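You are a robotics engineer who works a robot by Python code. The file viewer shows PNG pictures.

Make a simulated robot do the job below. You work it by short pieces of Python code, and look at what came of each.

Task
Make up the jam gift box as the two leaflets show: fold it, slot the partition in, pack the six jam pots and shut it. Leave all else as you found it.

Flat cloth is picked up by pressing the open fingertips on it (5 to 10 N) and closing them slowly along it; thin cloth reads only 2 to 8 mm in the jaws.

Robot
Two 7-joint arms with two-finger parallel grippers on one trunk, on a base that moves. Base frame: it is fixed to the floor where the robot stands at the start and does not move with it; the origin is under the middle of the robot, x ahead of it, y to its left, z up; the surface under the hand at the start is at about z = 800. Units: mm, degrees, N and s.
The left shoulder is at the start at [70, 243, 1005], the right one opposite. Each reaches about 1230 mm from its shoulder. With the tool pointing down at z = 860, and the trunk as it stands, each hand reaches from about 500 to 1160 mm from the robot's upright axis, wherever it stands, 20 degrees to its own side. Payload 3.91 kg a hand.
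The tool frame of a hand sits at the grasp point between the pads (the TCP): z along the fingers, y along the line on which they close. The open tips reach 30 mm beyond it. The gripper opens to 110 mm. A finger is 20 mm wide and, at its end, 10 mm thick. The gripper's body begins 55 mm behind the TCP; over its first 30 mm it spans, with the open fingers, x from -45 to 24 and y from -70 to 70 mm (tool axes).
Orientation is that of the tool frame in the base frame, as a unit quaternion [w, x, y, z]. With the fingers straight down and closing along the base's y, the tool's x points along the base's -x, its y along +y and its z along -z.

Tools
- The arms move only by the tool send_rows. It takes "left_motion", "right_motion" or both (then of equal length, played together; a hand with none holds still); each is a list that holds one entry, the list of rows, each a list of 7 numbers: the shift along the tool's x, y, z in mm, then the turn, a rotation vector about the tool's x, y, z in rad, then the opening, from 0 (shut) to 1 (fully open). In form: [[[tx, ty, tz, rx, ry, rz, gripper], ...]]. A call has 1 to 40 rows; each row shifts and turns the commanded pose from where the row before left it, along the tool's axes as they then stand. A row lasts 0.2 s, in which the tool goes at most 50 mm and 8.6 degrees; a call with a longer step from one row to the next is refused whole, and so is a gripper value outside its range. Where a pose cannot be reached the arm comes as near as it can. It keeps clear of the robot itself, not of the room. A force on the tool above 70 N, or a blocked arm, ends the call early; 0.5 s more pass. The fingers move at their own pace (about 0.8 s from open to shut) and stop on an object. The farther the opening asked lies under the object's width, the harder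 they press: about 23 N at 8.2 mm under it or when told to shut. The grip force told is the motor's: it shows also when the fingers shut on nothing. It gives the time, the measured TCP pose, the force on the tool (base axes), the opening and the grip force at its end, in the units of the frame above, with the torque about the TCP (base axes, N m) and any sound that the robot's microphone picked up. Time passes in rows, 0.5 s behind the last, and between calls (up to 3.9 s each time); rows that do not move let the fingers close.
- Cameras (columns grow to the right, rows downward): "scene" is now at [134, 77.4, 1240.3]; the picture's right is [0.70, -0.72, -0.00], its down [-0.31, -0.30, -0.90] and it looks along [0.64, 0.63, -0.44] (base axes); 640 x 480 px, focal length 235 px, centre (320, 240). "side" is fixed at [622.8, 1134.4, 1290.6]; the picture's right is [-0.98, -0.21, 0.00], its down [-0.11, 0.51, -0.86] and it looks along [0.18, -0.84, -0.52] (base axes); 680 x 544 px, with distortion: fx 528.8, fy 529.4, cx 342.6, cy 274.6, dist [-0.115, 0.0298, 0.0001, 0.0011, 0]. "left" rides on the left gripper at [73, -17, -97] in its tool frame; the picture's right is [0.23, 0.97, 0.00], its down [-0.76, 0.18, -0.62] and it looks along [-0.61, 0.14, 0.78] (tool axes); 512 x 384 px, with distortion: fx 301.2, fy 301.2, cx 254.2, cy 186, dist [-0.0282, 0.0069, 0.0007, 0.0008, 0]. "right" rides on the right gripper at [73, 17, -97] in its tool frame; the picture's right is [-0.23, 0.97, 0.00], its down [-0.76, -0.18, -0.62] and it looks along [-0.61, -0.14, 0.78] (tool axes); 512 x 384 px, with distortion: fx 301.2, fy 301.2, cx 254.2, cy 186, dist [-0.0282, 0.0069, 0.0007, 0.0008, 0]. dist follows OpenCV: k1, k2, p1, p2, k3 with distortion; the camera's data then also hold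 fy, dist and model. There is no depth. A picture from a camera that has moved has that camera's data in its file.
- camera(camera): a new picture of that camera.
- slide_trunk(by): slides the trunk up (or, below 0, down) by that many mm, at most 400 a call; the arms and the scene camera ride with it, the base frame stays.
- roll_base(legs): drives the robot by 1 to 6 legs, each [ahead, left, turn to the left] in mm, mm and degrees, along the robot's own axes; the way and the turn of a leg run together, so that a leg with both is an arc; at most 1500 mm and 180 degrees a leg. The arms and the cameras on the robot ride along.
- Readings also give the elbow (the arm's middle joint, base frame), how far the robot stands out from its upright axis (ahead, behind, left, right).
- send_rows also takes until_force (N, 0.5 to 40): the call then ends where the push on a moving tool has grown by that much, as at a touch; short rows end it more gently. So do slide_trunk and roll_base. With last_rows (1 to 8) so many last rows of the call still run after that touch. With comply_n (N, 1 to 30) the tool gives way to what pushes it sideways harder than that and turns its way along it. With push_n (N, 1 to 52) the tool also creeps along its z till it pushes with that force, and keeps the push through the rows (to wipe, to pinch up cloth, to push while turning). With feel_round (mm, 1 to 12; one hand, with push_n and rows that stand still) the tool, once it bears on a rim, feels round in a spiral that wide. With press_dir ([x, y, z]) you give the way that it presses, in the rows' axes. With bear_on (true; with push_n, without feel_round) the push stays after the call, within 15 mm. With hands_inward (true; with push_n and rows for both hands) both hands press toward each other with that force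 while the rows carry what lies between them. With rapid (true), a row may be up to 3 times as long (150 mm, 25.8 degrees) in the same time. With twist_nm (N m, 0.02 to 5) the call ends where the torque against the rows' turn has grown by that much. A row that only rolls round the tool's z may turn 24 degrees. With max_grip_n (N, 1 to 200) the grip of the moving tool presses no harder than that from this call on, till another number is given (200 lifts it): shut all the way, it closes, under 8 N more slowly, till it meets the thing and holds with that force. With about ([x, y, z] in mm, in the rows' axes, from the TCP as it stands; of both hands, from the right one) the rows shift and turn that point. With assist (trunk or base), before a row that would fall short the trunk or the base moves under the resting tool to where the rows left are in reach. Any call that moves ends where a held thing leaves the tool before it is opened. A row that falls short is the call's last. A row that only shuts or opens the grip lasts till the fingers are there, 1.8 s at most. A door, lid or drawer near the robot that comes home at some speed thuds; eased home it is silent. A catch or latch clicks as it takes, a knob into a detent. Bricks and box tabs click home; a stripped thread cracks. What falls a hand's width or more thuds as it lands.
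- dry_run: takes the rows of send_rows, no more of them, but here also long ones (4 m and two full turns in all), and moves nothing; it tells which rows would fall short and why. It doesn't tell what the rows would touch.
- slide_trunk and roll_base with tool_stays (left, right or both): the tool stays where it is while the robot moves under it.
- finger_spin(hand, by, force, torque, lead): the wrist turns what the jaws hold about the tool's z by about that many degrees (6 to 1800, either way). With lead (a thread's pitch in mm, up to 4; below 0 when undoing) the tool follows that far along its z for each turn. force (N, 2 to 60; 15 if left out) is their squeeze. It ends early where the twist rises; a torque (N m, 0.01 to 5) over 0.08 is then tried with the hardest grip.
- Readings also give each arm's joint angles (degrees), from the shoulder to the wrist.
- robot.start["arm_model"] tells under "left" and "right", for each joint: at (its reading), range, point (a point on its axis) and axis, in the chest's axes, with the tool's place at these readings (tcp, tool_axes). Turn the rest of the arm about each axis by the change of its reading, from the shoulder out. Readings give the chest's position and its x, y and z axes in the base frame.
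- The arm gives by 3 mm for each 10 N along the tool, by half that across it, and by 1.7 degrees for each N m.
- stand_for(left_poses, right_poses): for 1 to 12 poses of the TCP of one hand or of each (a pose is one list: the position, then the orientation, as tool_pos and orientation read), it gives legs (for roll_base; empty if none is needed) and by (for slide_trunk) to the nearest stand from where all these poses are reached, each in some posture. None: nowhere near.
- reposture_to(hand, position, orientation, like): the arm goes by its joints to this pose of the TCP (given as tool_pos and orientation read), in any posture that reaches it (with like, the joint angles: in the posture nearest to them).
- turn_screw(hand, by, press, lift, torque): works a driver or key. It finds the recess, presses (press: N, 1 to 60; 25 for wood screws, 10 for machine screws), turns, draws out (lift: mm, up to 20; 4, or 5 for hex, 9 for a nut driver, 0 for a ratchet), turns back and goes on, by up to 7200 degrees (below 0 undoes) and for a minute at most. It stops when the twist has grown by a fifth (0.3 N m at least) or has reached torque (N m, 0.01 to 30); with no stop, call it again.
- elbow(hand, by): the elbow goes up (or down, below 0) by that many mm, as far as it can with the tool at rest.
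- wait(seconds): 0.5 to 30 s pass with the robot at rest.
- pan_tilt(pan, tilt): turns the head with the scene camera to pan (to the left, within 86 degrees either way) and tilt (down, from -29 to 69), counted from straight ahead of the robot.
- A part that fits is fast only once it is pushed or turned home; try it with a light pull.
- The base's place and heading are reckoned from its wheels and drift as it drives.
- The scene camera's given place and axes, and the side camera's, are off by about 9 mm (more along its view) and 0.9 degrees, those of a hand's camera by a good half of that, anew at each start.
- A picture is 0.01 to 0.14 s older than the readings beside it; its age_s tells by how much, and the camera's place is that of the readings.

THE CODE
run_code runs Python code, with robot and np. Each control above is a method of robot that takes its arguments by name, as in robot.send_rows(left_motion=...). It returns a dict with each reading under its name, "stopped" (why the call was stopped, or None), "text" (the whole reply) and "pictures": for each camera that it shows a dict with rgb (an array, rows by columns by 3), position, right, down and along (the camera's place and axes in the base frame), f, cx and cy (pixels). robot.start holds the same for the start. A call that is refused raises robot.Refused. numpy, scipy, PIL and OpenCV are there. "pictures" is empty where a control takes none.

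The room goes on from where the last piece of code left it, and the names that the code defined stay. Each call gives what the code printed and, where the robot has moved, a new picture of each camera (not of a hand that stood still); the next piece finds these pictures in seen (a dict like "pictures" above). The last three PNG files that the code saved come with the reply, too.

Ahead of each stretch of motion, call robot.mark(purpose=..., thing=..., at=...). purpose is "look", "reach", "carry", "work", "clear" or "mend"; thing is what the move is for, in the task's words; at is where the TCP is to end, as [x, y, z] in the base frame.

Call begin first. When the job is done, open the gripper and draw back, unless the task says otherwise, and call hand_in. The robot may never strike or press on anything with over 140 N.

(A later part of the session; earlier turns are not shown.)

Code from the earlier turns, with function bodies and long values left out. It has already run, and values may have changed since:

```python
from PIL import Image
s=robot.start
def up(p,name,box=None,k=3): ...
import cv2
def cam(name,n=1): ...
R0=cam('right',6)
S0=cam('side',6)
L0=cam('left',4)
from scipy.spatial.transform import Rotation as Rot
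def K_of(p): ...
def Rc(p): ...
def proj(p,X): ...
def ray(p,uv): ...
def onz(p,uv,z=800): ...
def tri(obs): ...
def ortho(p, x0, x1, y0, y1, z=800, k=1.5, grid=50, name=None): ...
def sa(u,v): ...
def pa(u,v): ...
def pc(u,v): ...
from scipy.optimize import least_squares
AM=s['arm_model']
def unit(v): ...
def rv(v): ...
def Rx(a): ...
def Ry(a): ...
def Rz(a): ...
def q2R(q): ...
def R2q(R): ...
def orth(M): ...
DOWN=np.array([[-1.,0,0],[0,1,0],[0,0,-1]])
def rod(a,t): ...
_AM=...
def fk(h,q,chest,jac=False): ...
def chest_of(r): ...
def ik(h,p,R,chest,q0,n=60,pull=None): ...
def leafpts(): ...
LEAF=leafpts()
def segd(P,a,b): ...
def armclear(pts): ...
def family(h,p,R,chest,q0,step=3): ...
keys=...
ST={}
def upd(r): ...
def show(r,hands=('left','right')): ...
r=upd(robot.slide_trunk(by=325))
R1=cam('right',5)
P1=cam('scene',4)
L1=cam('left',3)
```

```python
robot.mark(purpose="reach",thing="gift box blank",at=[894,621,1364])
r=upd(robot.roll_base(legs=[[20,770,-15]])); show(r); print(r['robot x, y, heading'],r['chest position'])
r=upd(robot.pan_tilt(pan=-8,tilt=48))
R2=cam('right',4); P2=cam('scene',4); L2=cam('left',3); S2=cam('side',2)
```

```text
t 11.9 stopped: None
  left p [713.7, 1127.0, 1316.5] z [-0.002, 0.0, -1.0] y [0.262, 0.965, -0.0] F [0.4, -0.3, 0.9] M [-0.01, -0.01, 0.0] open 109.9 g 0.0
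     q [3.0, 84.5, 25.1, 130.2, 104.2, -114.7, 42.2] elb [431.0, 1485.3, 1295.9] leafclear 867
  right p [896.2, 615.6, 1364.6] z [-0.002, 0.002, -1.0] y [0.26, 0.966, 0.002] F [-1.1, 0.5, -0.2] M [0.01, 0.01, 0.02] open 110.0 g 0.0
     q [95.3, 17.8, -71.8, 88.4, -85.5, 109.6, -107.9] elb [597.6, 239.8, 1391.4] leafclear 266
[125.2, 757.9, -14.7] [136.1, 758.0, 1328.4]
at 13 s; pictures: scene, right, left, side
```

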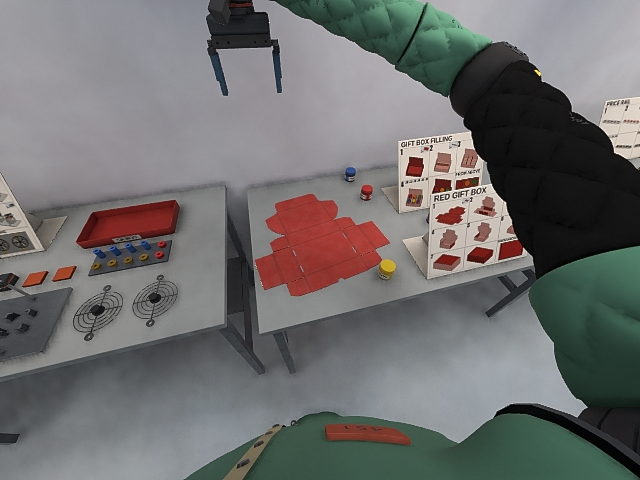

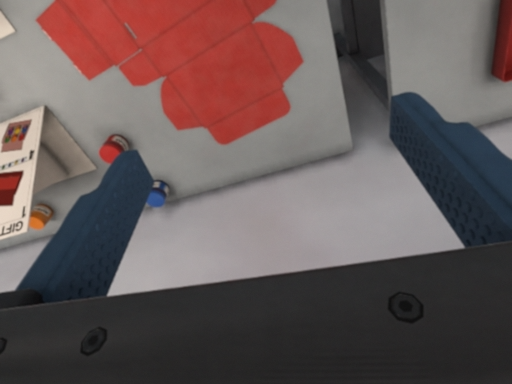

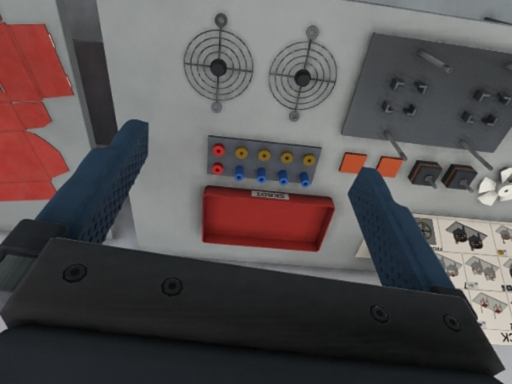

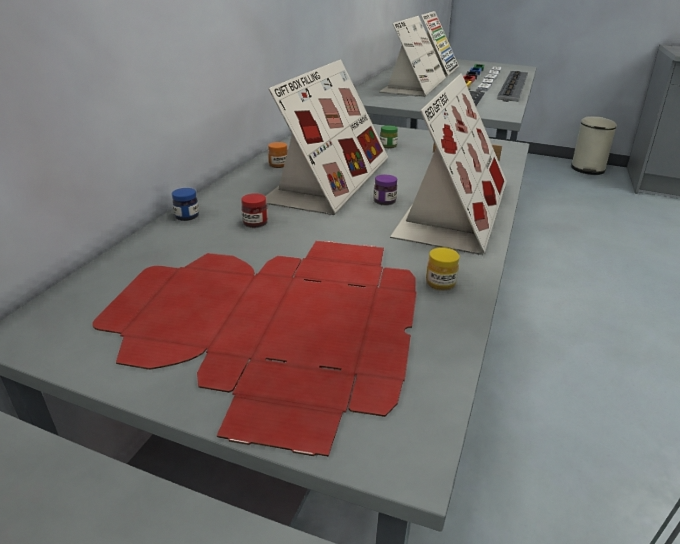

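```python
from scipy.interpolate import CubicSpline, PchipInterpolator
from scipy.spatial.transform import Slerp, RotationSpline
def pose(h,r=None):
    r=r or ST; return np.array(r[h+'_tool_pos'],float),q2R(r[h+'_orientation'])
GR={'left':1.0,'right':1.0}
def ang(Ra,Rb): return np.degrees(np.linalg.norm(Rot.from_matrix(Ra.T@Rb).as_rotvec()))
def dense(start,wps,M=400):
    P=[start]+[(np.array(w[0],float),w[1],w[2]) for w in wps]
    d=np.array([max(np.linalg.norm(b[0]-a[0]),ang(a[1],b[1])*5.5,1e-2) for a,b in zip(P,P[1:])]); t=np.r_[0,np.cumsum(d)]
    tt=np.linspace(0,t[-1],M)
    pp=PchipInterpolator(t,np.array([a[0] for a in P]))(tt)
    RR=Slerp(t,Rot.from_matrix([a[1] for a in P]))(tt)
    gg=np.interp(tt,t,[a[2] for a in P])
    return pp,RR,gg
def cost(D,v,w):
    pp,RR,gg=D
    return np.r_[0,np.cumsum(np.maximum(np.maximum(np.linalg.norm(np.diff(pp,axis=0),axis=1)/v,np.degrees((RR[:-1].inv()*RR[1:]).magnitude())/w),1e-6))]
def ease(n):
    if n<=3: return np.arange(1,n+1)/n
    w=np.ones(n); k=min(3,n//2)
    ramp=np.arange(1,k+1)/(k+1); w[:k]=ramp; w[-k:]=np.minimum(w[-k:],ramp[::-1]); return np.cumsum(w)/w.sum()
def nrows(c):
    n=1
    while np.diff(np.r_[0,ease(n)]).max()*c[-1]>1.0001: n+=1
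    return n
def sample(D,c,n):
    pp,RR,gg=D; idx=np.interp(ease(n)*c[-1],c,np.arange(len(c)))
    S=Slerp(np.arange(len(c)),RR)(np.clip(idx,0,len(c)-1)).as_matrix()
    return [(np.array([np.interp(i,np.arange(len(c)),pp[:,k]) for k in range(3)]),S[j],float(np.interp(i,np.arange(len(c)),gg))) for j,i in enumerate(idx)]
def torows(p,R,seq):
    rows=[]
    for q,Q,g in seq:
        rows.append([*map(float,R.T@(np.array(q)-p)),*map(float,Rot.from_matrix(R.T@Q).as_rotvec()),float(np.clip(g,0,1))]); p,R=np.array(q,float),Q
    return rows
def plan(v=40,w=7.5,start=None,**hw):
    Ds={h:dense((*((start or {}).get(h) or pose(h)),GR[h]),wp) for h,wp in hw.items()}
    cs={h:cost(D,v,w) for h,D in Ds.items()}; n=max(nrows(c) for c in cs.values())
    return {h:sample(Ds[h],cs[h],n) for h in hw}
def sim(seqs):
    for h,seq in seqs.items():
        q=np.array(ST[h+'_joint angles'],float); ch=chest_of(ST); mc=1e9; me=0
        for p,R,g in seq:
            q,e,pts=ik(h,p,R,ch,q); mc=min(mc,armclear(pts)); me=max(me,e)
        print(' sim',h,len(seq),'rows q',q,'elb',pts[3],'minclear',round(mc),'err',round(me,1))
def dry(seqs):
    print(robot.dry_run(**{h+'_motion':[torows(*pose(h),sq)[:40]] for h,sq in seqs.items()})['text'])
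LOG=[]
def run(seqs,start=None,still=0,quiet=False,**kw):
    rows={h:torows(*((start or {}).get(h) or pose(h)),list(sq)+[sq[-1]]*still) for h,sq in seqs.items()}
    n=len(next(iter(rows.values())))
    for i in range(0,n,40):
        r=upd(robot.send_rows(**{h+'_motion':[rw[i:i+40]] for h,rw in rows.items()},**kw)); LOG.append(dict(ST))
        if r['stopped']: break
    for h in seqs: GR[h]=seqs[h][-1][2]
    if not quiet:
        show(r)
        for h in seqs: print('   miss',h,pose(h)[0]-seqs[h][-1][0],round(ang(pose(h)[1],seqs[h][-1][1]),2))
    return r
RH=Rx(12)@Rz(0)@DOWN
RW=Ry(-2.5)@Rz(-90)@DOWN
print(RH[:,2],RW[:,2],RW[:,1])
sq=plan(left=[([708,560,990],RW,1.0)],right=[([800,420,990],RH,0.0)])
sim(sq); dry(sq)
```

```text
[ 0.   0.2 -1. ] [ 0.  0. -1.] [1. 0. 0.]
 sim left 20 rows q [-66.  147.   54.5 120.2  87.5 -54.9  19.2] elb [ 751.2 1118.6 1501.1] minclear 489 err 165.1
 sim right 20 rows q [  67.2   44.2  -76.8  104.4  -97.6   82.8 -137.4] elb [ 410.9   65.5 1177.6] minclear 87 err 0.0
left hand would fall short: row 15, 16, 17, 18, 19, 20 (row 15: joint 1, 2 at its end (1 is at the shoulder); short by 9.0 mm and 1.0 degrees; another posture of the arm reaches the last pose; with assist the robot looks for a place from which the rows are in reach)
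at 13 s; pictures: scene, side
```

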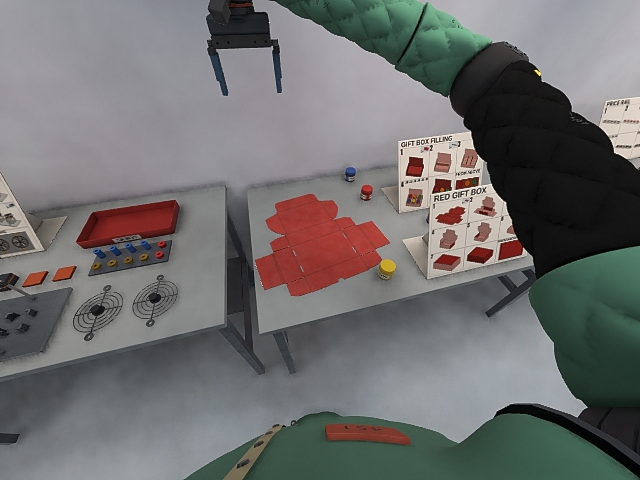

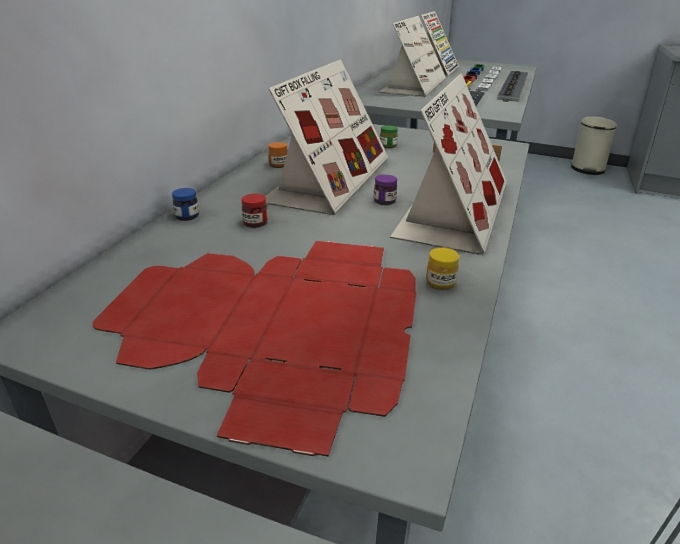

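```python
def pick(h,p,R,j3,q0=None):
    F=family(h,np.array(p,float),R,chest_of(ST),q0 if q0 is not None else ([70,35,-95,100,70,-70,40] if h=='left' else [70,35,-95,100,-105,70,-110]),step=3)
    return min(F,key=lambda f:abs(f[0][2]-j3))
def jpath(h,q1):
    q0=np.array(ST[h+'_joint angles'],float)
    for a in np.linspace(0,1,7):
        p,R,pts=fk(h,q0+(q1-q0)*a,chest_of(ST)); print('   ',p,np.round(R[:,2],2).tolist(),'elb',pts[3],round(armclear(pts)))
qr=pick('right',[800,420,990],RH,-122); print(qr[:2]); jpath('right',qr[0])
ql=pick('left',[708,590,990],RW,-100); print(ql[:2]); jpath('left',ql[0])
```

```text
(array([ 100.4,   40.2, -121.1,  104.4,  -78. ,   56.2, -138.5]), np.float64(0.0001261510927631756))
    [ 888.6  614.6 1373.6] [0.01, 0.0, -1.0] elb [ 601.7  241.3 1390.7] 268
    [ 893.9  596.  1310.7] [0.02, 0.02, -1.0] elb [ 583.9  212.2 1392.2] 269
    [ 892.7  569.8 1245.2] [0.02, 0.04, -1.0] elb [ 564.   183.6 1393. ] 275
    [ 883.5  537.2 1178.7] [0.02, 0.07, -1.0] elb [ 541.8  155.7 1393.1] 280
    [ 865.2  499.9 1113. ] [0.01, 0.11, -0.99] elb [ 517.4  128.8 1392.5] 252
    [ 837.4  460.2 1049.6] [0.0, 0.15, -0.99] elb [ 490.9  103.1 1391.2] 210
    [800. 420. 990.] [0.0, 0.21, -0.98] elb [ 462.1   78.9 1389.2] 155
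(array([  83.2,   29.8, -100. ,  117.6,   76. ,  -81.7,   14.7]), np.float64(7.567268558346008e-05))
    [ 706.2 1126.3 1323. ] [0.01, 0.0, -1.0] elb [ 432.8 1484.7 1294.3] 867
    [ 744.4 1080.8 1236.7] [-0.05, -0.16, -0.99] elb [ 465.2 1459.4 1210.9] 867
    [ 773.5  986.6 1164.8] [-0.11, -0.26, -0.96] elb [ 524.6 1408.9 1149.3] 858
    [ 781.1  861.9 1113.8] [-0.15, -0.29, -0.94] elb [ 600.  1338.1 1121.3] 732
    [ 762.2  735.6 1076.3] [-0.16, -0.25, -0.96] elb [ 677.6 1253.9 1132.8] 592
    [ 728.4  637.8 1037.5] [-0.1, -0.14, -0.98] elb [ 743.5 1164.1 1182.9] 464
    [708. 590. 990.] [0.04, -0.0, -1.0] elb [ 786.2 1075.7 1265.1] 376
at 13 s; pictures: none, as the robot has not moved
```

```python
robot.mark(purpose="reach",thing="gift box floor panel",at=[800,420,990])
r=upd(robot.reposture_to(hand='right',position=[800,420,990],orientation=R2q(RH),like=[float(x) for x in qr[0]])); show(r,['right'])
robot.mark(purpose="reach",thing="gift box front wall",at=[708,590,990])
r=upd(robot.reposture_to(hand='left',position=[708,590,990],orientation=R2q(RW),like=[float(x) for x in ql[0]])); show(r)
R3=cam('right',4); P3=cam('scene',4); L3=cam('left',4); S3=cam('side',4); ST3=dict(ST)
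ortho(L3,600,1000,200,760,z=801,k=2.2,name='a.png'); ortho(R3,700,1200,200,760,z=801,k=2.2,name='b.png');
```

```text
t 16.2 stopped: None
  right p [800.2, 419.4, 989.9] z [0.002, 0.207, -0.978] y [0.002, 0.978, 0.207] F [0.4, 0.1, -0.2] M [0.0, -0.03, 0.0] open 110.0 g 0.1
     q [98.2, 41.8, -117.6, 105.4, -80.9, 58.1, -137.0] elb [452.0, 69.1, 1375.4] leafclear 152
t 22.8 stopped: None
  left p [707.3, 591.3, 989.3] z [0.045, 0.0, -0.999] y [0.999, 0.003, 0.045] F [0.2, 0.4, -0.2] M [0.01, -0.02, 0.0] open 109.9 g 0.1
     q [83.9, 30.2, -100.6, 119.0, 75.5, -81.4, 15.9] elb [783.5, 1078.8, 1274.0] leafclear 376
  right p [799.3, 418.7, 990.1] z [0.006, 0.209, -0.978] y [0.003, 0.978, 0.209] F [0.1, 0.5, 0.0] M [0.02, 0.01, 0.03] open 110.0 g 0.0
     q [99.0, 41.7, -118.4, 106.0, -80.8, 57.7, -136.6] elb [447.7, 71.5, 1380.0] leafclear 151
at 23 s; pictures: scene, right, left, side, a.png, b.png
```

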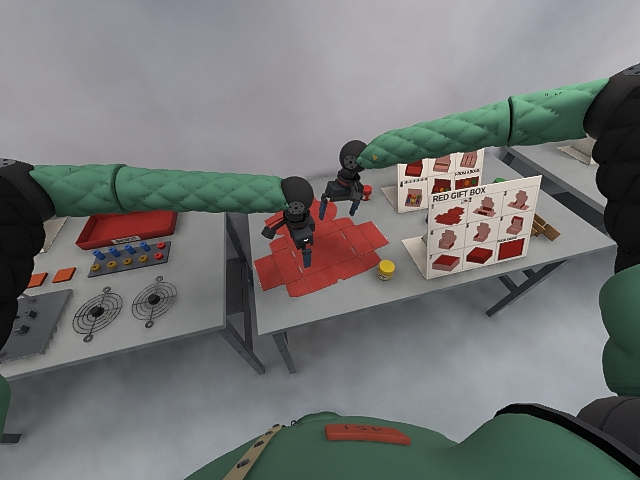

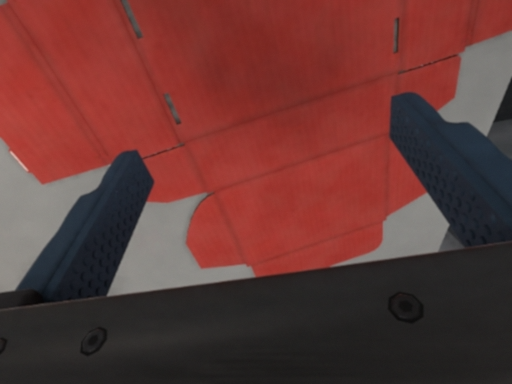

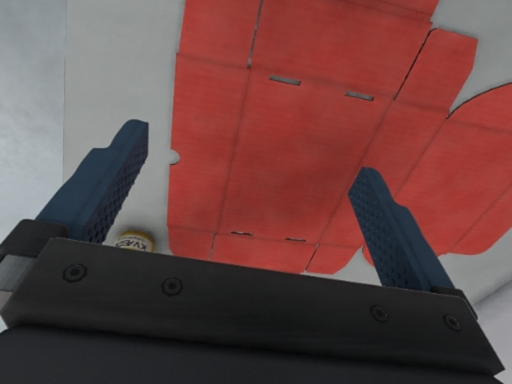

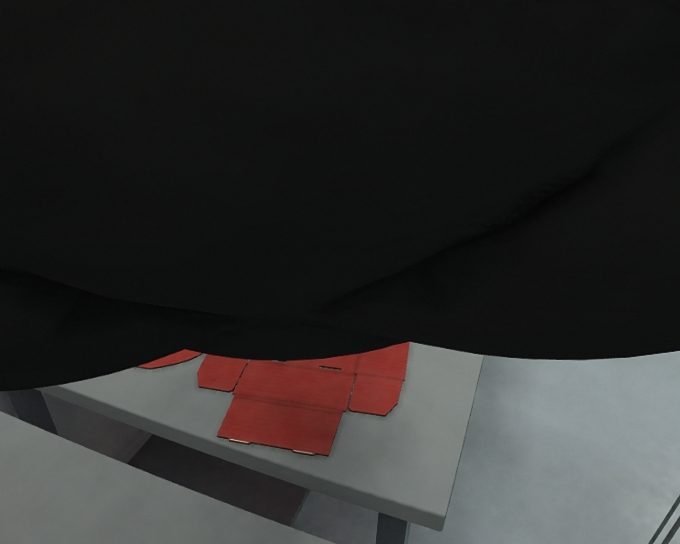

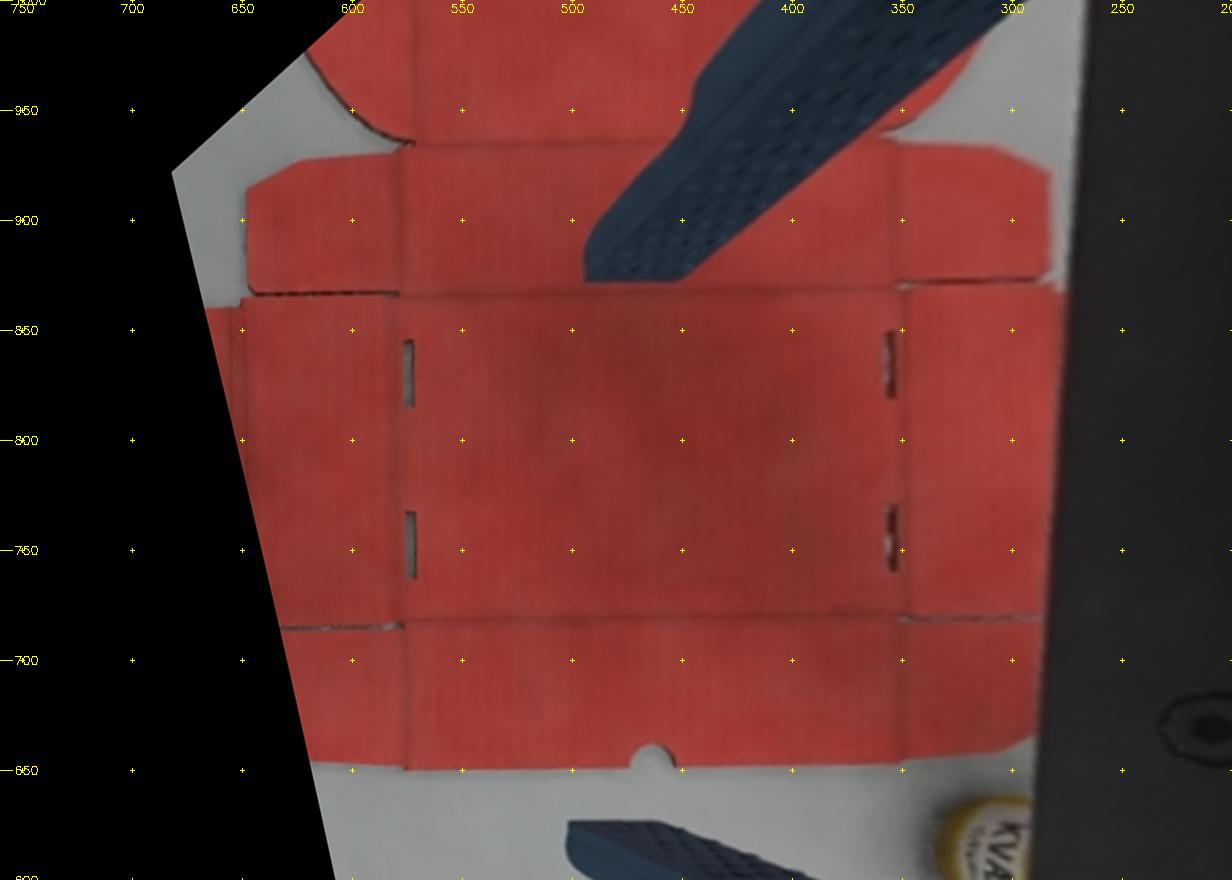

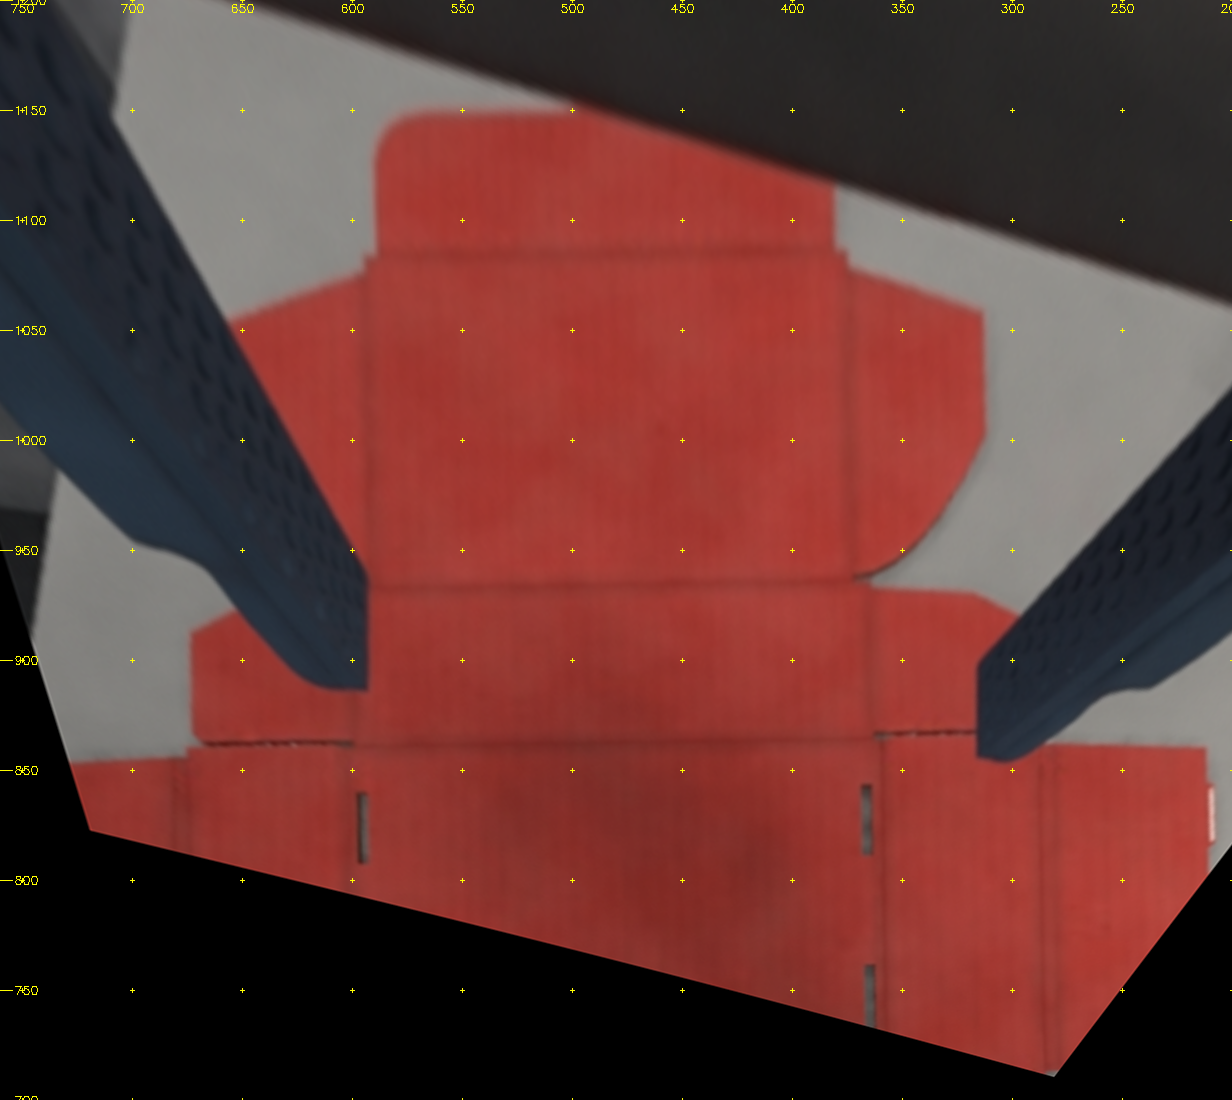

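```python
def toolcam(p,h,r):
    t,R=pose(h,r); return R.T@(p['position']-t), Rc(p)@R
TC={'left':toolcam(L3,'left',ST3),'right':toolcam(R3,'right',ST3)}
for h in TC: print(h,TC[h][0],np.round(TC[h][1],4).tolist())
print(toolcam(s['pictures']['left'],'left',s)[0],toolcam(s['pictures']['right'],'right',s)[0])
def tcam(p,h):
    q=dict(p); q['position']=TC[h][0]; q['right'],q['down'],q['along']=TC[h][1]; return q
def crop(p,box,k,pts=None,lines=None,gain=1,ticks=10):
    x0,y0,x1,y1=box
    im=np.clip(p['rgb'][y0:y1,x0:x1].astype(float)*gain,0,255).astype(np.uint8)
    im=cv2.resize(im,None,fx=k,fy=k,interpolation=cv2.INTER_CUBIC)
    f=lambda uv:(int(round((uv[0]-x0+.5)*k-.5)),int(round((uv[1]-y0+.5)*k-.5)))
    if pts is not None:
        for uv in pts: cv2.drawMarker(im,f(uv),(0,255,0),cv2.MARKER_CROSS,9,1)
    for ln in lines or []:
        ln=np.clip(ln,-3000,3000)
        for a,b in zip(ln,ln[1:]): cv2.line(im,f(a),f(b),(0,255,0),1,cv2.LINE_AA)
    if ticks:
        for x in range(-(-x0//ticks)*ticks,x1,ticks): c=f((x,0))[0]; cv2.line(im,(c,0),(c,6),(255,255,0),1); cv2.putText(im,str(x),(c-12,18),0,0.38,(255,255,0),1)
        for y in range(-(-y0//ticks)*ticks,y1,ticks): c=f((0,y))[1]; cv2.line(im,(0,c),(6,c),(255,255,0),1); cv2.putText(im,str(y),(8,c+4),0,0.38,(255,255,0),1)
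    return im
def save(im,n): Image.fromarray(im).save(n)
tips=np.array([[x,y,30] for y in (-55,55) for x in (10,-10)])
uL=proj(tcam(L3,'left'),tips); uR=proj(tcam(R3,'right'),tips); print(uL,uR)
save(np.vstack([np.hstack([crop(L2,(95,105,175,185),8,uL,gain=1.6),crop(L2,(330,150,410,230),8,uL,gain=1.6)]),np.hstack([crop(R2,(95,135,175,215),8,uR,gain=1.6),crop(R1,(370,80,450,160),8,uR,gain=1.6)])]),'a.png')
```

```text
left [ 72.1 -14.9 -96.8] [[0.2252, 0.9743, -0.0016], [-0.7614, 0.175, -0.6242], [-0.6079, 0.1418, 0.7813]]
right [ 72.9  13.4 -97.7] [[-0.2262, 0.9741, 0.0005], [-0.7628, -0.1769, -0.622], [-0.6058, -0.1411, 0.783]]
[ 72.4 -16.5 -96.7] [ 75.1  15.7 -96.1]
[[132.9  97.6]
 [133.6 136.7]
 [364.5 146. ]
 [347.7 177.8]] [[148.1 146.8]
 [164.5 178.4]
 [378.4  98.3]
 [377.6 137.2]]
at 23 s; pictures: a.png
```

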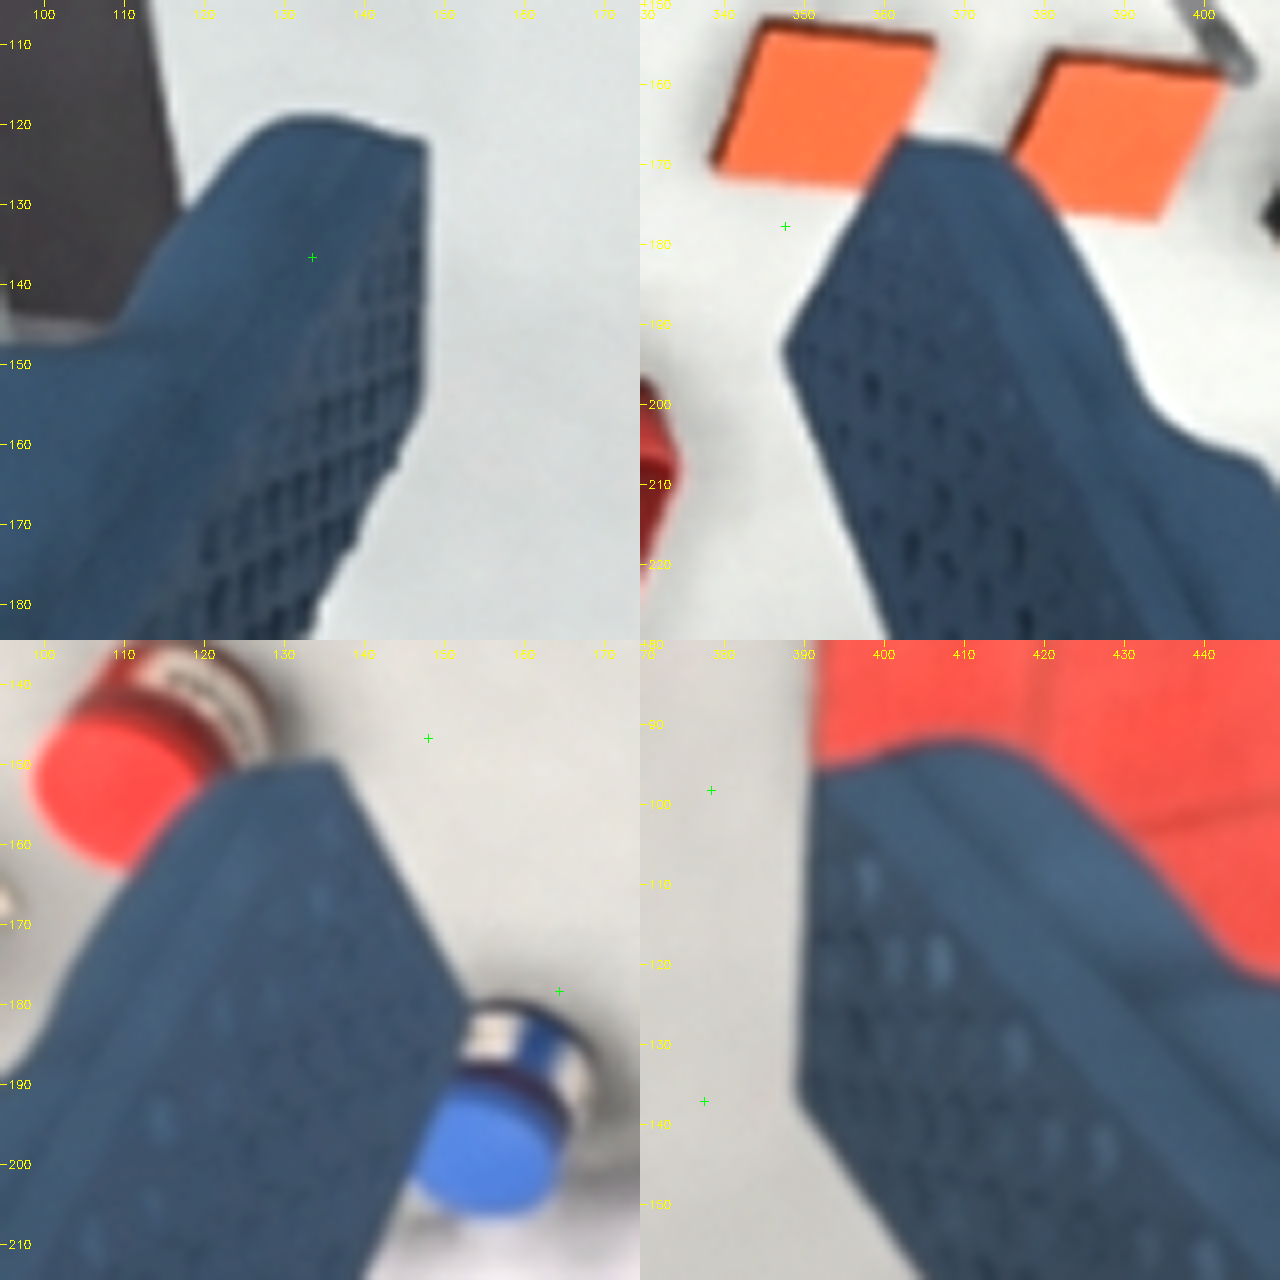

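```python
c=robot.camera(camera='left'); print([k for k in c.keys()]); 
print(c['text'][:600])
print(c['pictures']['left']['position'],L3['position'])
```

```text
['stopped', 'text', 'taken', 'pictures']
taken
[ 687.8  663.4 1085.3] [ 687.8  663.4 1085.3]
at 23 s; pictures: none, as the robot has not moved
```

```python
r=upd(robot.wait(seconds=0.5)); show(r)
L3b=cam('left',1); R3b=cam('right',1)
print(toolcam(L3b,'left',r)[0],toolcam(R3b,'right',r)[0],L3b['position'],L3['position'],R3b['position'],R3['position'])
from scipy.ndimage import map_coordinates, gaussian_filter1d
def adj(p,m,drift=None):
    # m: shift (3) and turn (3, deg) in the camera's own axes
    R=Rc(p); pos=p['position']+R.T@m[:3]; R=rv(np.radians(m[3:])).T@R
    if drift is not None:
        D=Rz(drift[2]); c=np.array([800,480,0.]); pos=D@(pos-c)+c+[drift[0],drift[1],0]; R=R@D.T
    q=dict(p); q['position']=pos; q['right'],q['down'],q['along']=R; return q
NOM={'left':np.array([73,-17,-97.]),'right':np.array([73,17,-97.])}
def tcam(p,h):
    q=dict(p); q['position']=NOM[h]; Rm=toolcam(s['pictures'][h],h,s)[1]; q['right'],q['down'],q['along']=Rm; return q
TIPOBS={'left':np.array([(147.8,122),(147.3,155.5),(362,166.3),(347,193)]),'right':np.array([(136,149.5),(153.5,180),(391,96),(389,137.5)])}
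M0={}
for h,p in (('left',L3),('right',R3)):
    def f(x):
        t=np.array([[a,y,30] for y in (-55,55) for a in (x[6],-x[6])])
        return np.r_[(proj(adj(tcam(p,h),x[:6]),t)-TIPOBS[h]).ravel()/0.5,x[:3]/8,x[3:6]/0.5,(x[6]-10)/1]
    o=least_squares(f,np.r_[np.zeros(6),10]); print(h,np.round(o.x,2).tolist(),o.fun[:8]*.5); M0[h]=o.x[:6]
ortho(adj(L3,M0['left']),600,1000,200,760,z=801,k=2.2,name='a.png'); ortho(adj(R3,M0['right']),700,1200,200,760,z=801,k=2.2,name='b.png');
```

```text
t 23.3 stopped: None
  left p [708.2, 590.1, 990.4] z [0.045, 0.0, -0.999] y [0.999, 0.003, 0.045] F [-0.8, 0.0, 0.0] M [-0.03, 0.0, -0.01] open 109.9 g 0.1
     q [83.9, 30.1, -100.5, 118.9, 75.6, -81.4, 15.9] elb [784.3, 1076.9, 1274.0] leafclear 375
  right p [799.3, 418.5, 989.9] z [0.004, 0.209, -0.978] y [0.004, 0.978, 0.209] F [-0.7, 0.3, -0.1] M [0.02, 0.0, -0.01] open 110.0 g 0.1
     q [99.0, 41.7, -118.4, 106.0, -80.8, 57.7, -136.6] elb [447.7, 71.5, 1380.0] leafclear 150
[ 72.2 -15.6 -97.6] [ 73.1  13.4 -97.6] [ 688.   662.2 1087.2] [ 687.8  663.4 1085.3] [ 725.8  411.5 1087.9] [ 725.8  411.7 1088. ]
left [-1.03, -6.86, -9.55, 0.04, 0.06, -0.16, 9.54] [ 0.1  0.2 -0.1 -0.2  0.  -0.3  0.   0.2]
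right [-1.47, -1.92, 13.96, -0.16, -0.28, -0.18, 9.3] [-0.  -0.7  0.1  0.8 -0.   0.5 -0.  -0.6]
at 23 s; pictures: scene, side, a.png, b.png
```

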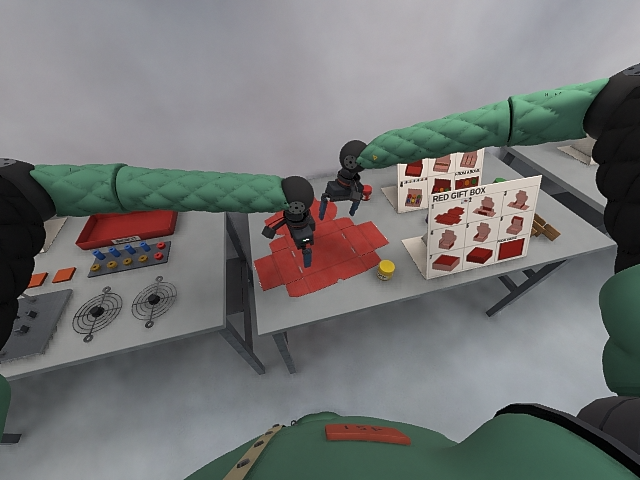

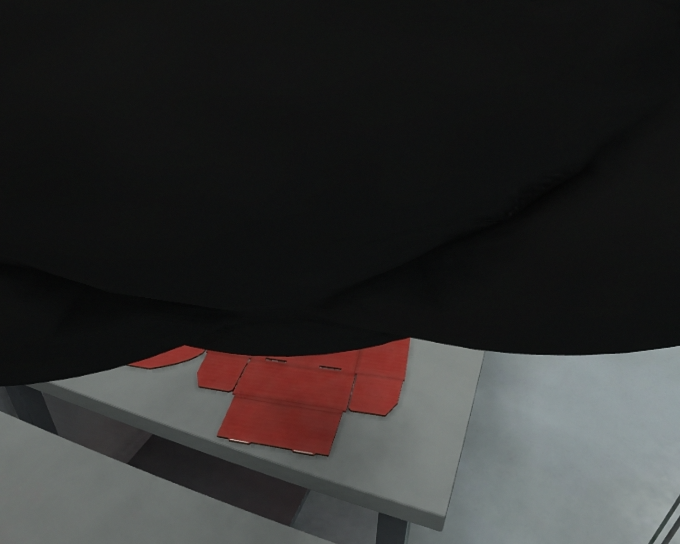

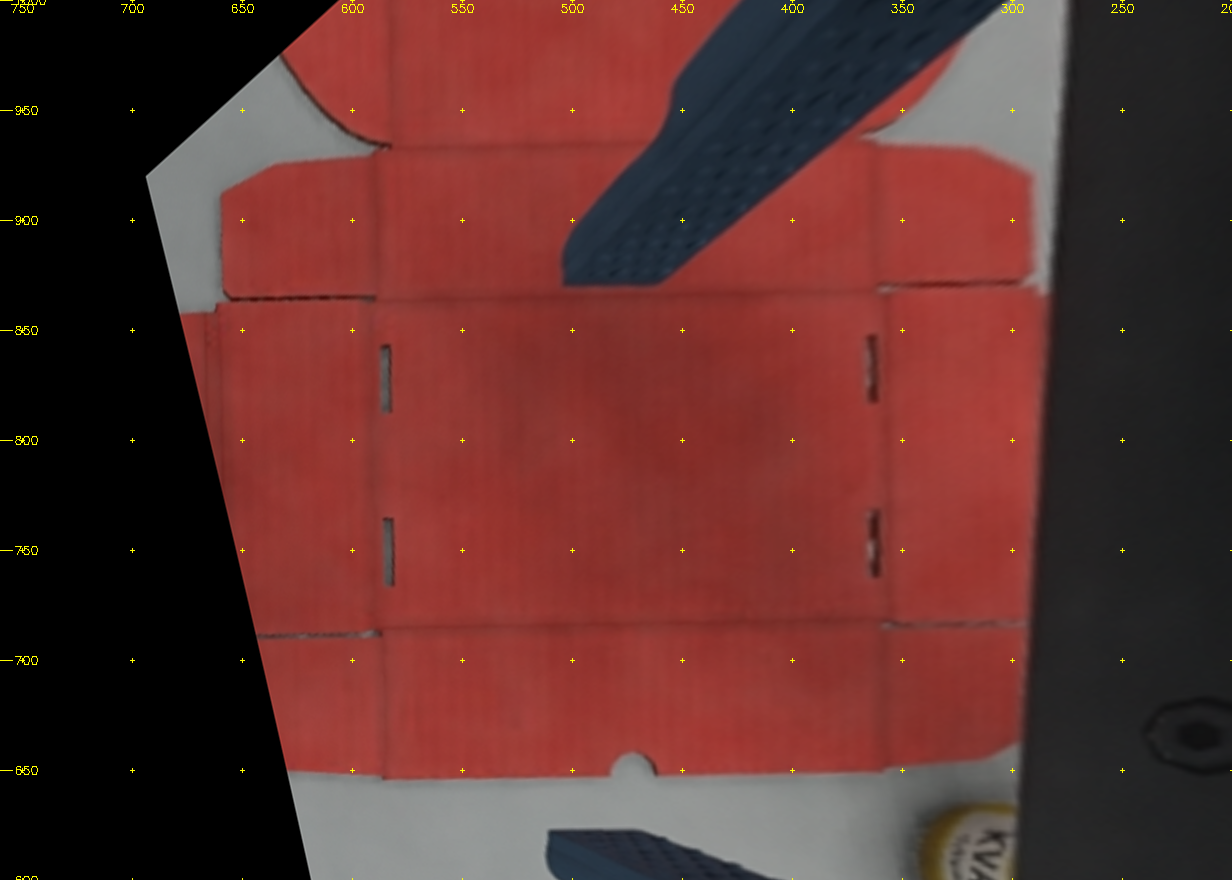

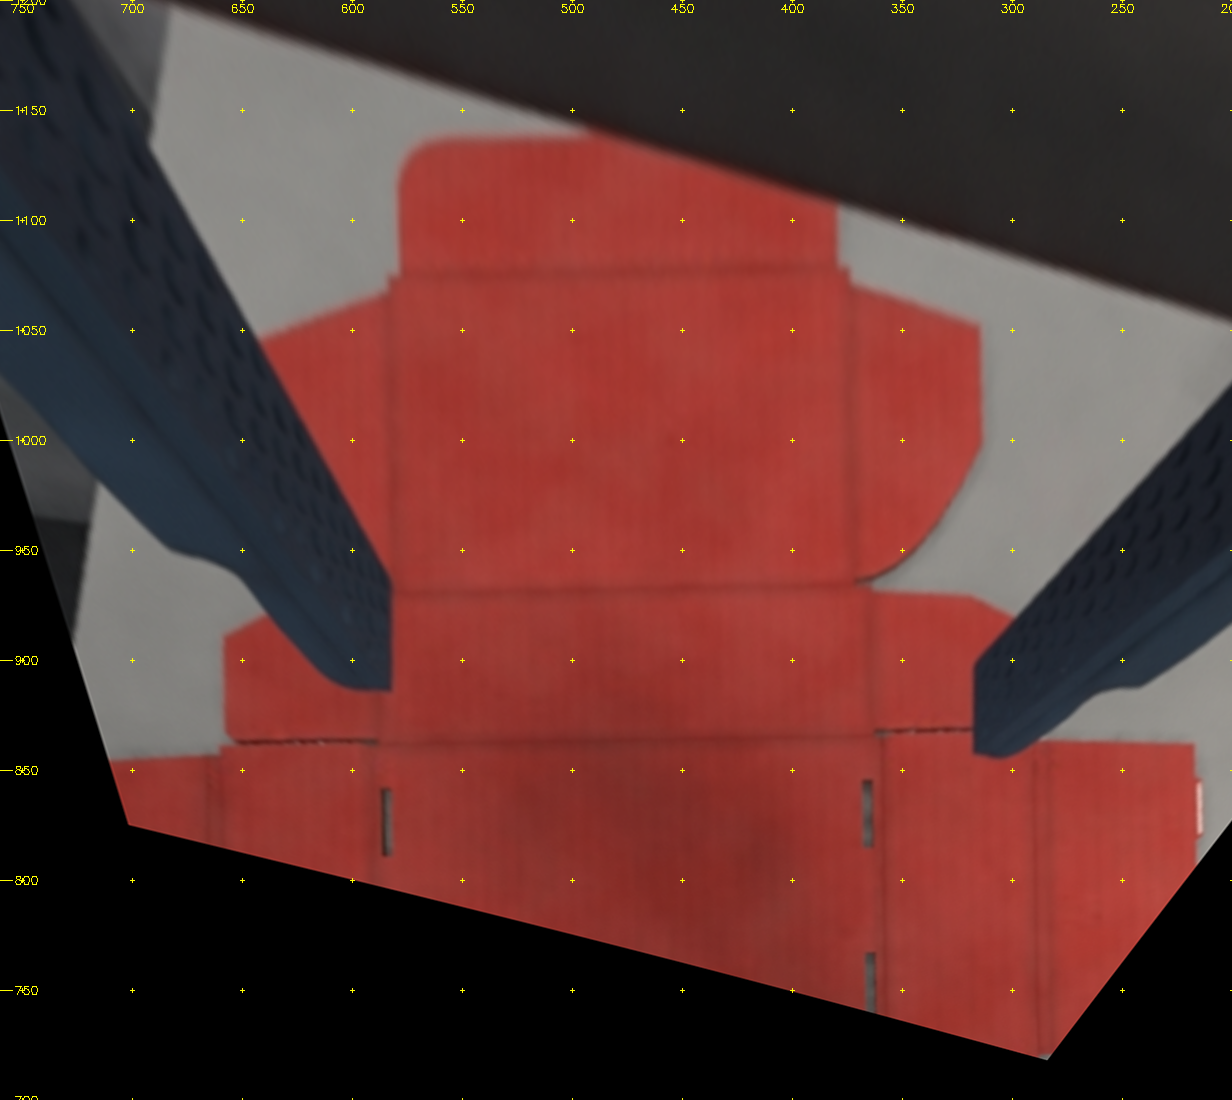

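```python
G0=dict(a=74,uf=143.5,ul=142.5,uk=286,ut=348,b=116,be=113.5,ve=185,v1=186,v2=191,vi=258,ui=69,vl=105,vw=165,vt=100)
GN=list(G0)
# (axis, param, sign, lo, hi, kind)
SEG=[]
for sg in (1,-1):
    lohi=lambda a,b:(a,b) if sg>0 else (-b,-a)
    SEG+=[('u','uf',-1,*lohi(16,108),'e'),('u','a',-1,*lohi(0,105),'c'),('u','a',1,*lohi(0,105),'c'),('u','ul',1,*lohi(0,98),'c'),('u','uk',1,*lohi(0,95),'c'),('u','ut',1,*lohi(0,78),'e'),
          ('u','ui',1,*lohi(205,250),'e'),('u','ui',-1,*lohi(205,250),'e'),
          ('v','b',sg,-18,18,'c'),('v','be',sg,85,135,'c'),('v','be',sg,-135,-85,'c'),('v','ve',sg,84,118,'e'),('v','ve',sg,-118,-84,'e'),('v','vi',sg,-18,18,'e'),('v','vl',sg,155,272,'c'),('v','vw',sg,214,252,'e'),('v','vt',sg,293,325,'e')]
def bw(uv,B):
    uv=np.atleast_2d(uv); c,s_=np.cos(np.radians(B[2])),np.sin(np.radians(B[2]))
    return np.c_[B[0]+c*uv[:,0]-s_*uv[:,1],B[1]+s_*uv[:,0]+c*uv[:,1],np.full(len(uv),B[3])]
def wb(X,B):
    X=np.atleast_2d(X); c,s_=np.cos(np.radians(B[2])),np.sin(np.radians(B[2])); d=X[:,:2]-B[:2]
    return np.c_[c*d[:,0]+s_*d[:,1],-s_*d[:,0]+c*d[:,1]]
def findedges(p,B,G,W=5):
    im=p['rgb'].astype(float); out=[]; H_,W_=im.shape[:2]
    for si,(ax,pn,sg,lo,hi,kind) in enumerate(SEG):
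        for t in np.arange(lo+4,hi-3,9.):
            n=np.arange(-W-2,W+2.01,0.25); tt=t+np.linspace(-4,4,7)
            N,T=np.meshgrid(sg*(G[pn]+n),tt)
            uv=np.c_[N.ravel(),T.ravel()] if ax=='u' else np.c_[T.ravel(),N.ravel()]
            X=bw(uv,B)
            if ((X-p['position'])@p['along']).min()<30: continue
            px=proj(p,X)
            if px.min()<2 or px[:,0].max()>W_-3 or px[:,1].max()>H_-3: continue
            ch=[map_coordinates(im[...,k],[px[:,1],px[:,0]],order=1).reshape(N.shape) for k in range(3)]
            red=(ch[0]-ch[1]); 
            if red[:,:4].min()<45: continue
            if kind=='e':
                if ch[1][:,-3:].min()<75 or red[:,-3:].max()>22: continue
                y=red.mean(0); mid=(y[:8].mean()+y[-4:].mean())/2; i=np.argmax(y<mid)
                if i==0: continue
                o=n[i-1]+0.25*(y[i-1]-mid)/(y[i-1]-y[i])
            else:
                if red.min()<40: continue
                y=gaussian_filter1d((ch[0]+ch[1]+ch[2]).mean(0),2); y=y-np.linspace(y[0],y[-1],len(y)); i=np.argmin(y)
                if y[i]>-7 or abs(n[i])>W: continue
                o=n[i]
            q=(sg*(G[pn]+o),t) if ax=='u' else (t,sg*(G[pn]+o))
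            out.append((si,*proj(p,bw(np.array(q),B))[0]))
    return np.array(out)
VIEWS=[('left',L3,0),('right',R3,0),('left',L2,0),('right',R2,0),('left',L1,1),('left',L0,1),('right',R1,1),('right',R0,1),('side',S0,2)]
def unpack(x):
    return dict(left=x[0:6],right=x[6:12],side=x[12:18]),x[18:21],x[21:25],dict(zip(GN,x[25:25+len(GN)])),x[25+len(GN)],x[26+len(GN):].reshape(-1,6)
x=np.r_[M0['left'],M0['right'],np.zeros(6),-8,-6,0,791.5,474,1,801,[G0[k] for k in GN],9.4,np.zeros(6*len(VIEWS))]
def vcam(i,x):
    M,dr,B,G,hw,pv=unpack(x); h,p,old=VIEWS[i]
    return adj(p,M[h]+pv[i],dr if old else None)
for it,W in enumerate((7,5,3,3)):
    M,dr,B,G,hw,pv=unpack(x)
    E=[findedges(vcam(i,x),B,G,W) for i in range(len(VIEWS))]
    def f(x):
        M,dr,B,G,hw,pv=unpack(x); res=[]
        for i,e in enumerate(E):
            if not len(e): continue
            p=vcam(i,x); X=onz(p,e[:,1:],B[3]); uv=wb(X,B); d=np.linalg.norm(X-p['position'],axis=1)/p['f']
            res.append(np.array([(uv[j,0 if SEG[int(k)][0]=='u' else 1]-SEG[int(k)][2]*G[SEG[int(k)][1]]) for j,k in enumerate(e[:,0])])/(0.5*d+0.3))
        t=np.array([[a,y,30] for y in (-55,55) for a in (hw,-hw)])
        for h,p in (('left',L3),('right',R3)): res+=[(proj(adj(tcam(p,h),M[h]),t)-TIPOBS[h]).ravel()/0.6,M[h][:3]/10,M[h][3:]/0.5]
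        res+=[M['side'][:3]/10,M['side'][3:]/0.8,dr/[10,10,0.7],[(B[3]-802)/5],(pv/[1,1,1,.1,.1,.1]).ravel(),[(G[k]-G0[k])/10 for k in GN]]
        return np.concatenate(res)
    o=least_squares(f,x,loss='soft_l1',max_nfev=15); x=o.x
    M,dr,B,G,hw,pv=unpack(x); print([len(e) for e in E],round(o.cost,1))
np.set_printoptions(precision=2)
print(M,dr,B,{k:round(v,1) for k,v in G.items()},hw); print(pv)
np.set_printoptions(precision=1)
XCAL=x.copy()
```

```text
[129, 122, 47, 140, 201, 8, 18, 5, 224] 48.4
[130, 124, 71, 138, 222, 53, 45, 9, 230] 46.2
[132, 124, 71, 140, 208, 54, 65, 10, 230] 39.9
[132, 124, 71, 139, 219, 54, 65, 10, 230] 40.5
{'left': array([-0.9 , -5.55, -9.46,  0.53,  0.01, -0.07]), 'right': array([-1.83, -2.13, 13.92, -0.25, -0.15, -0.11]), 'side': array([-1.32, -0.65,  0.59,  0.03,  0.75, -0.53])} [ 1.41 -1.26  0.18] [789.75 475.56   0.9  799.98] {'a': np.float64(74.5), 'uf': np.float64(143.7), 'ul': np.float64(143.5), 'uk': np.float64(289.0), 'ut': np.float64(352.0), 'b': np.float64(116.8), 'be': np.float64(112.5), 've': np.float64(183.4), 'v1': np.float64(186.0), 'v2': np.float64(191.0), 'vi': np.float64(259.3), 'ui': np.float64(70.2), 'vl': np.float64(104.9), 'vw': np.float64(165.1), 'vt': np.float64(100.6)} 9.408098876715833
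[[-0.33 -0.31 -0.24 -0.   -0.04 -0.01]
 [ 0.29 -0.04  0.08  0.02  0.03  0.01]
 [-0.58  0.36  0.17 -0.02 -0.04 -0.02]
 [-0.08  0.05 -0.11  0.01 -0.   -0.03]
 [ 0.5  -1.02 -0.07  0.05  0.06  0.04]
 [-0.09 -0.1  -0.03  0.01 -0.    0.  ]
 [-0.38  0.04  0.08 -0.02 -0.04 -0.01]
 [ 0.36  1.29  0.15 -0.05  0.01  0.03]
 [-0.01 -0.01  0.01  0.    0.01 -0.01]]
at 23 s; pictures: none, as the robot has not moved
```

```python
MC={k:v.copy() for k,v in M.items()}; DR=dr.copy(); BX=B.copy(); GG=dict(G)
def cc(h,n=3):
    p=cam(h,n)
    if h=='side': return adj(p,MC['side'],DR)
    if h=='scene': return p
    return adj(p,MC[h])
ZT=798.
def W(u,v,z=0): return np.r_[bw(np.array([u,v]),BX)[0,:2],ZT+z]
def RB(): return Rz(BX[2])
def tcp_for(tip,R,off=(0,0,30)): return np.array(tip,float)-R@np.array(off,float)
def tipof(h,side=0,r=None):
    r=r or ST; p,R=pose(h,r); return p+R@np.array([0,side*r[h+'_opening']/2,30])
def boxc(X): return np.r_[wb(np.array(X,float),BX)[0],X[2]-ZT]
RH=RB()@Rx(12)@DOWN; RW=RB()@Ry(-2.5)@Rz(-90)@DOWN
pr=tcp_for(W(-10,-62,13),RH); pl=tcp_for(W(-150,65,10),RW,(0,-55,30))
sq=plan(left=[(pl,RW,1.0)],right=[(pr,RH,0.0)],v=30); sim(sq)
robot.mark(purpose="reach",thing="gift box floor panel and front wall",at=[float(a) for a in pr])
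r=run(sq,still=1)
def still(h,n): return [[0,0,0,0,0,0,GR[h]]]*n
def vdir(h,d): return [float(a) for a in pose(h)[1].T@unit(d)]
robot.mark(purpose="work",thing="hold the gift box floor down",at=[float(a) for a in pr-[0,0,10]])
r=upd(robot.send_rows(right_motion=[still('right',6)],push_n=18,press_dir=vdir('right',[0,0,-1]),bear_on=True)); show(r)
print(boxc(tipof('right')),boxc(tipof('left',-1)))
```

```text
sim left 9 rows q [  74.1   22.6 -106.1  107.7   65.8  -74.5   17. ] elb [ 777.  1006.7 1182.6] minclear 306 err 0.0
 sim right 9 rows q [  88.6   38.8 -122.4   99.5  -87.1   49.3 -139. ] elb [ 475.4   78.9 1297.5] minclear 52 err 0.0
t 26.3 stopped: None
  left p [691.4, 539.6, 840.0] z [0.041, 0.002, -0.999] y [0.999, 0.008, 0.041] F [0.5, -0.8, 0.1] M [-0.02, 0.01, 0.02] open 109.9 g 0.0
     q [74.9, 22.3, -106.4, 108.7, 65.8, -75.1, 17.9] elb [775.9, 1009.3, 1184.6] leafclear 305
  right p [780.2, 409.3, 840.3] z [-0.01, 0.205, -0.979] y [-0.015, 0.979, 0.205] F [-0.5, 0.4, 0.4] M [-0.01, -0.02, 0.0] open 0.0 g 18.9
     q [89.4, 39.3, -122.6, 100.9, -87.4, 49.5, -138.3] elb [469.1, 83.8, 1304.3] leafclear 55
  >> left joints allow a turn about the tool's z of: [190.0, -190.0]
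  >> right joints allow a turn about the tool's z of: [320.0, -30.0]
   miss left [-1.   0.6 -0.4] 0.45
   miss right [-0.6  2.1 -0. ] 0.41
t 27.6 stopped: None
  left p [691.0, 539.6, 839.9] z [0.044, 0.002, -0.999] y [0.999, 0.01, 0.044] F [0.2, -0.1, -0.9] M [0.03, 0.02, 0.0] open 109.9 g 0.0
     q [74.8, 22.2, -106.4, 108.4, 65.9, -75.0, 17.6] elb [776.8, 1006.3, 1182.5] leafclear 304
  right p [781.5, 409.8, 831.5] z [-0.008, 0.207, -0.978] y [-0.019, 0.978, 0.207] F [-4.5, 1.1, 18.2] M [-0.02, 0.14, -0.01] open 0.0 g 18.4
     q [88.5, 39.0, -122.3, 100.0, -87.4, 49.2, -138.9] elb [468.6, 86.1, 1298.0] leafclear 52
  >> right joints allow a turn about the tool's z of: [320.0, -30.0]
[ -9.4 -59.4   4.1] [-151.3   65.9    9.5]
at 28 s; pictures: scene, right, left, side
```

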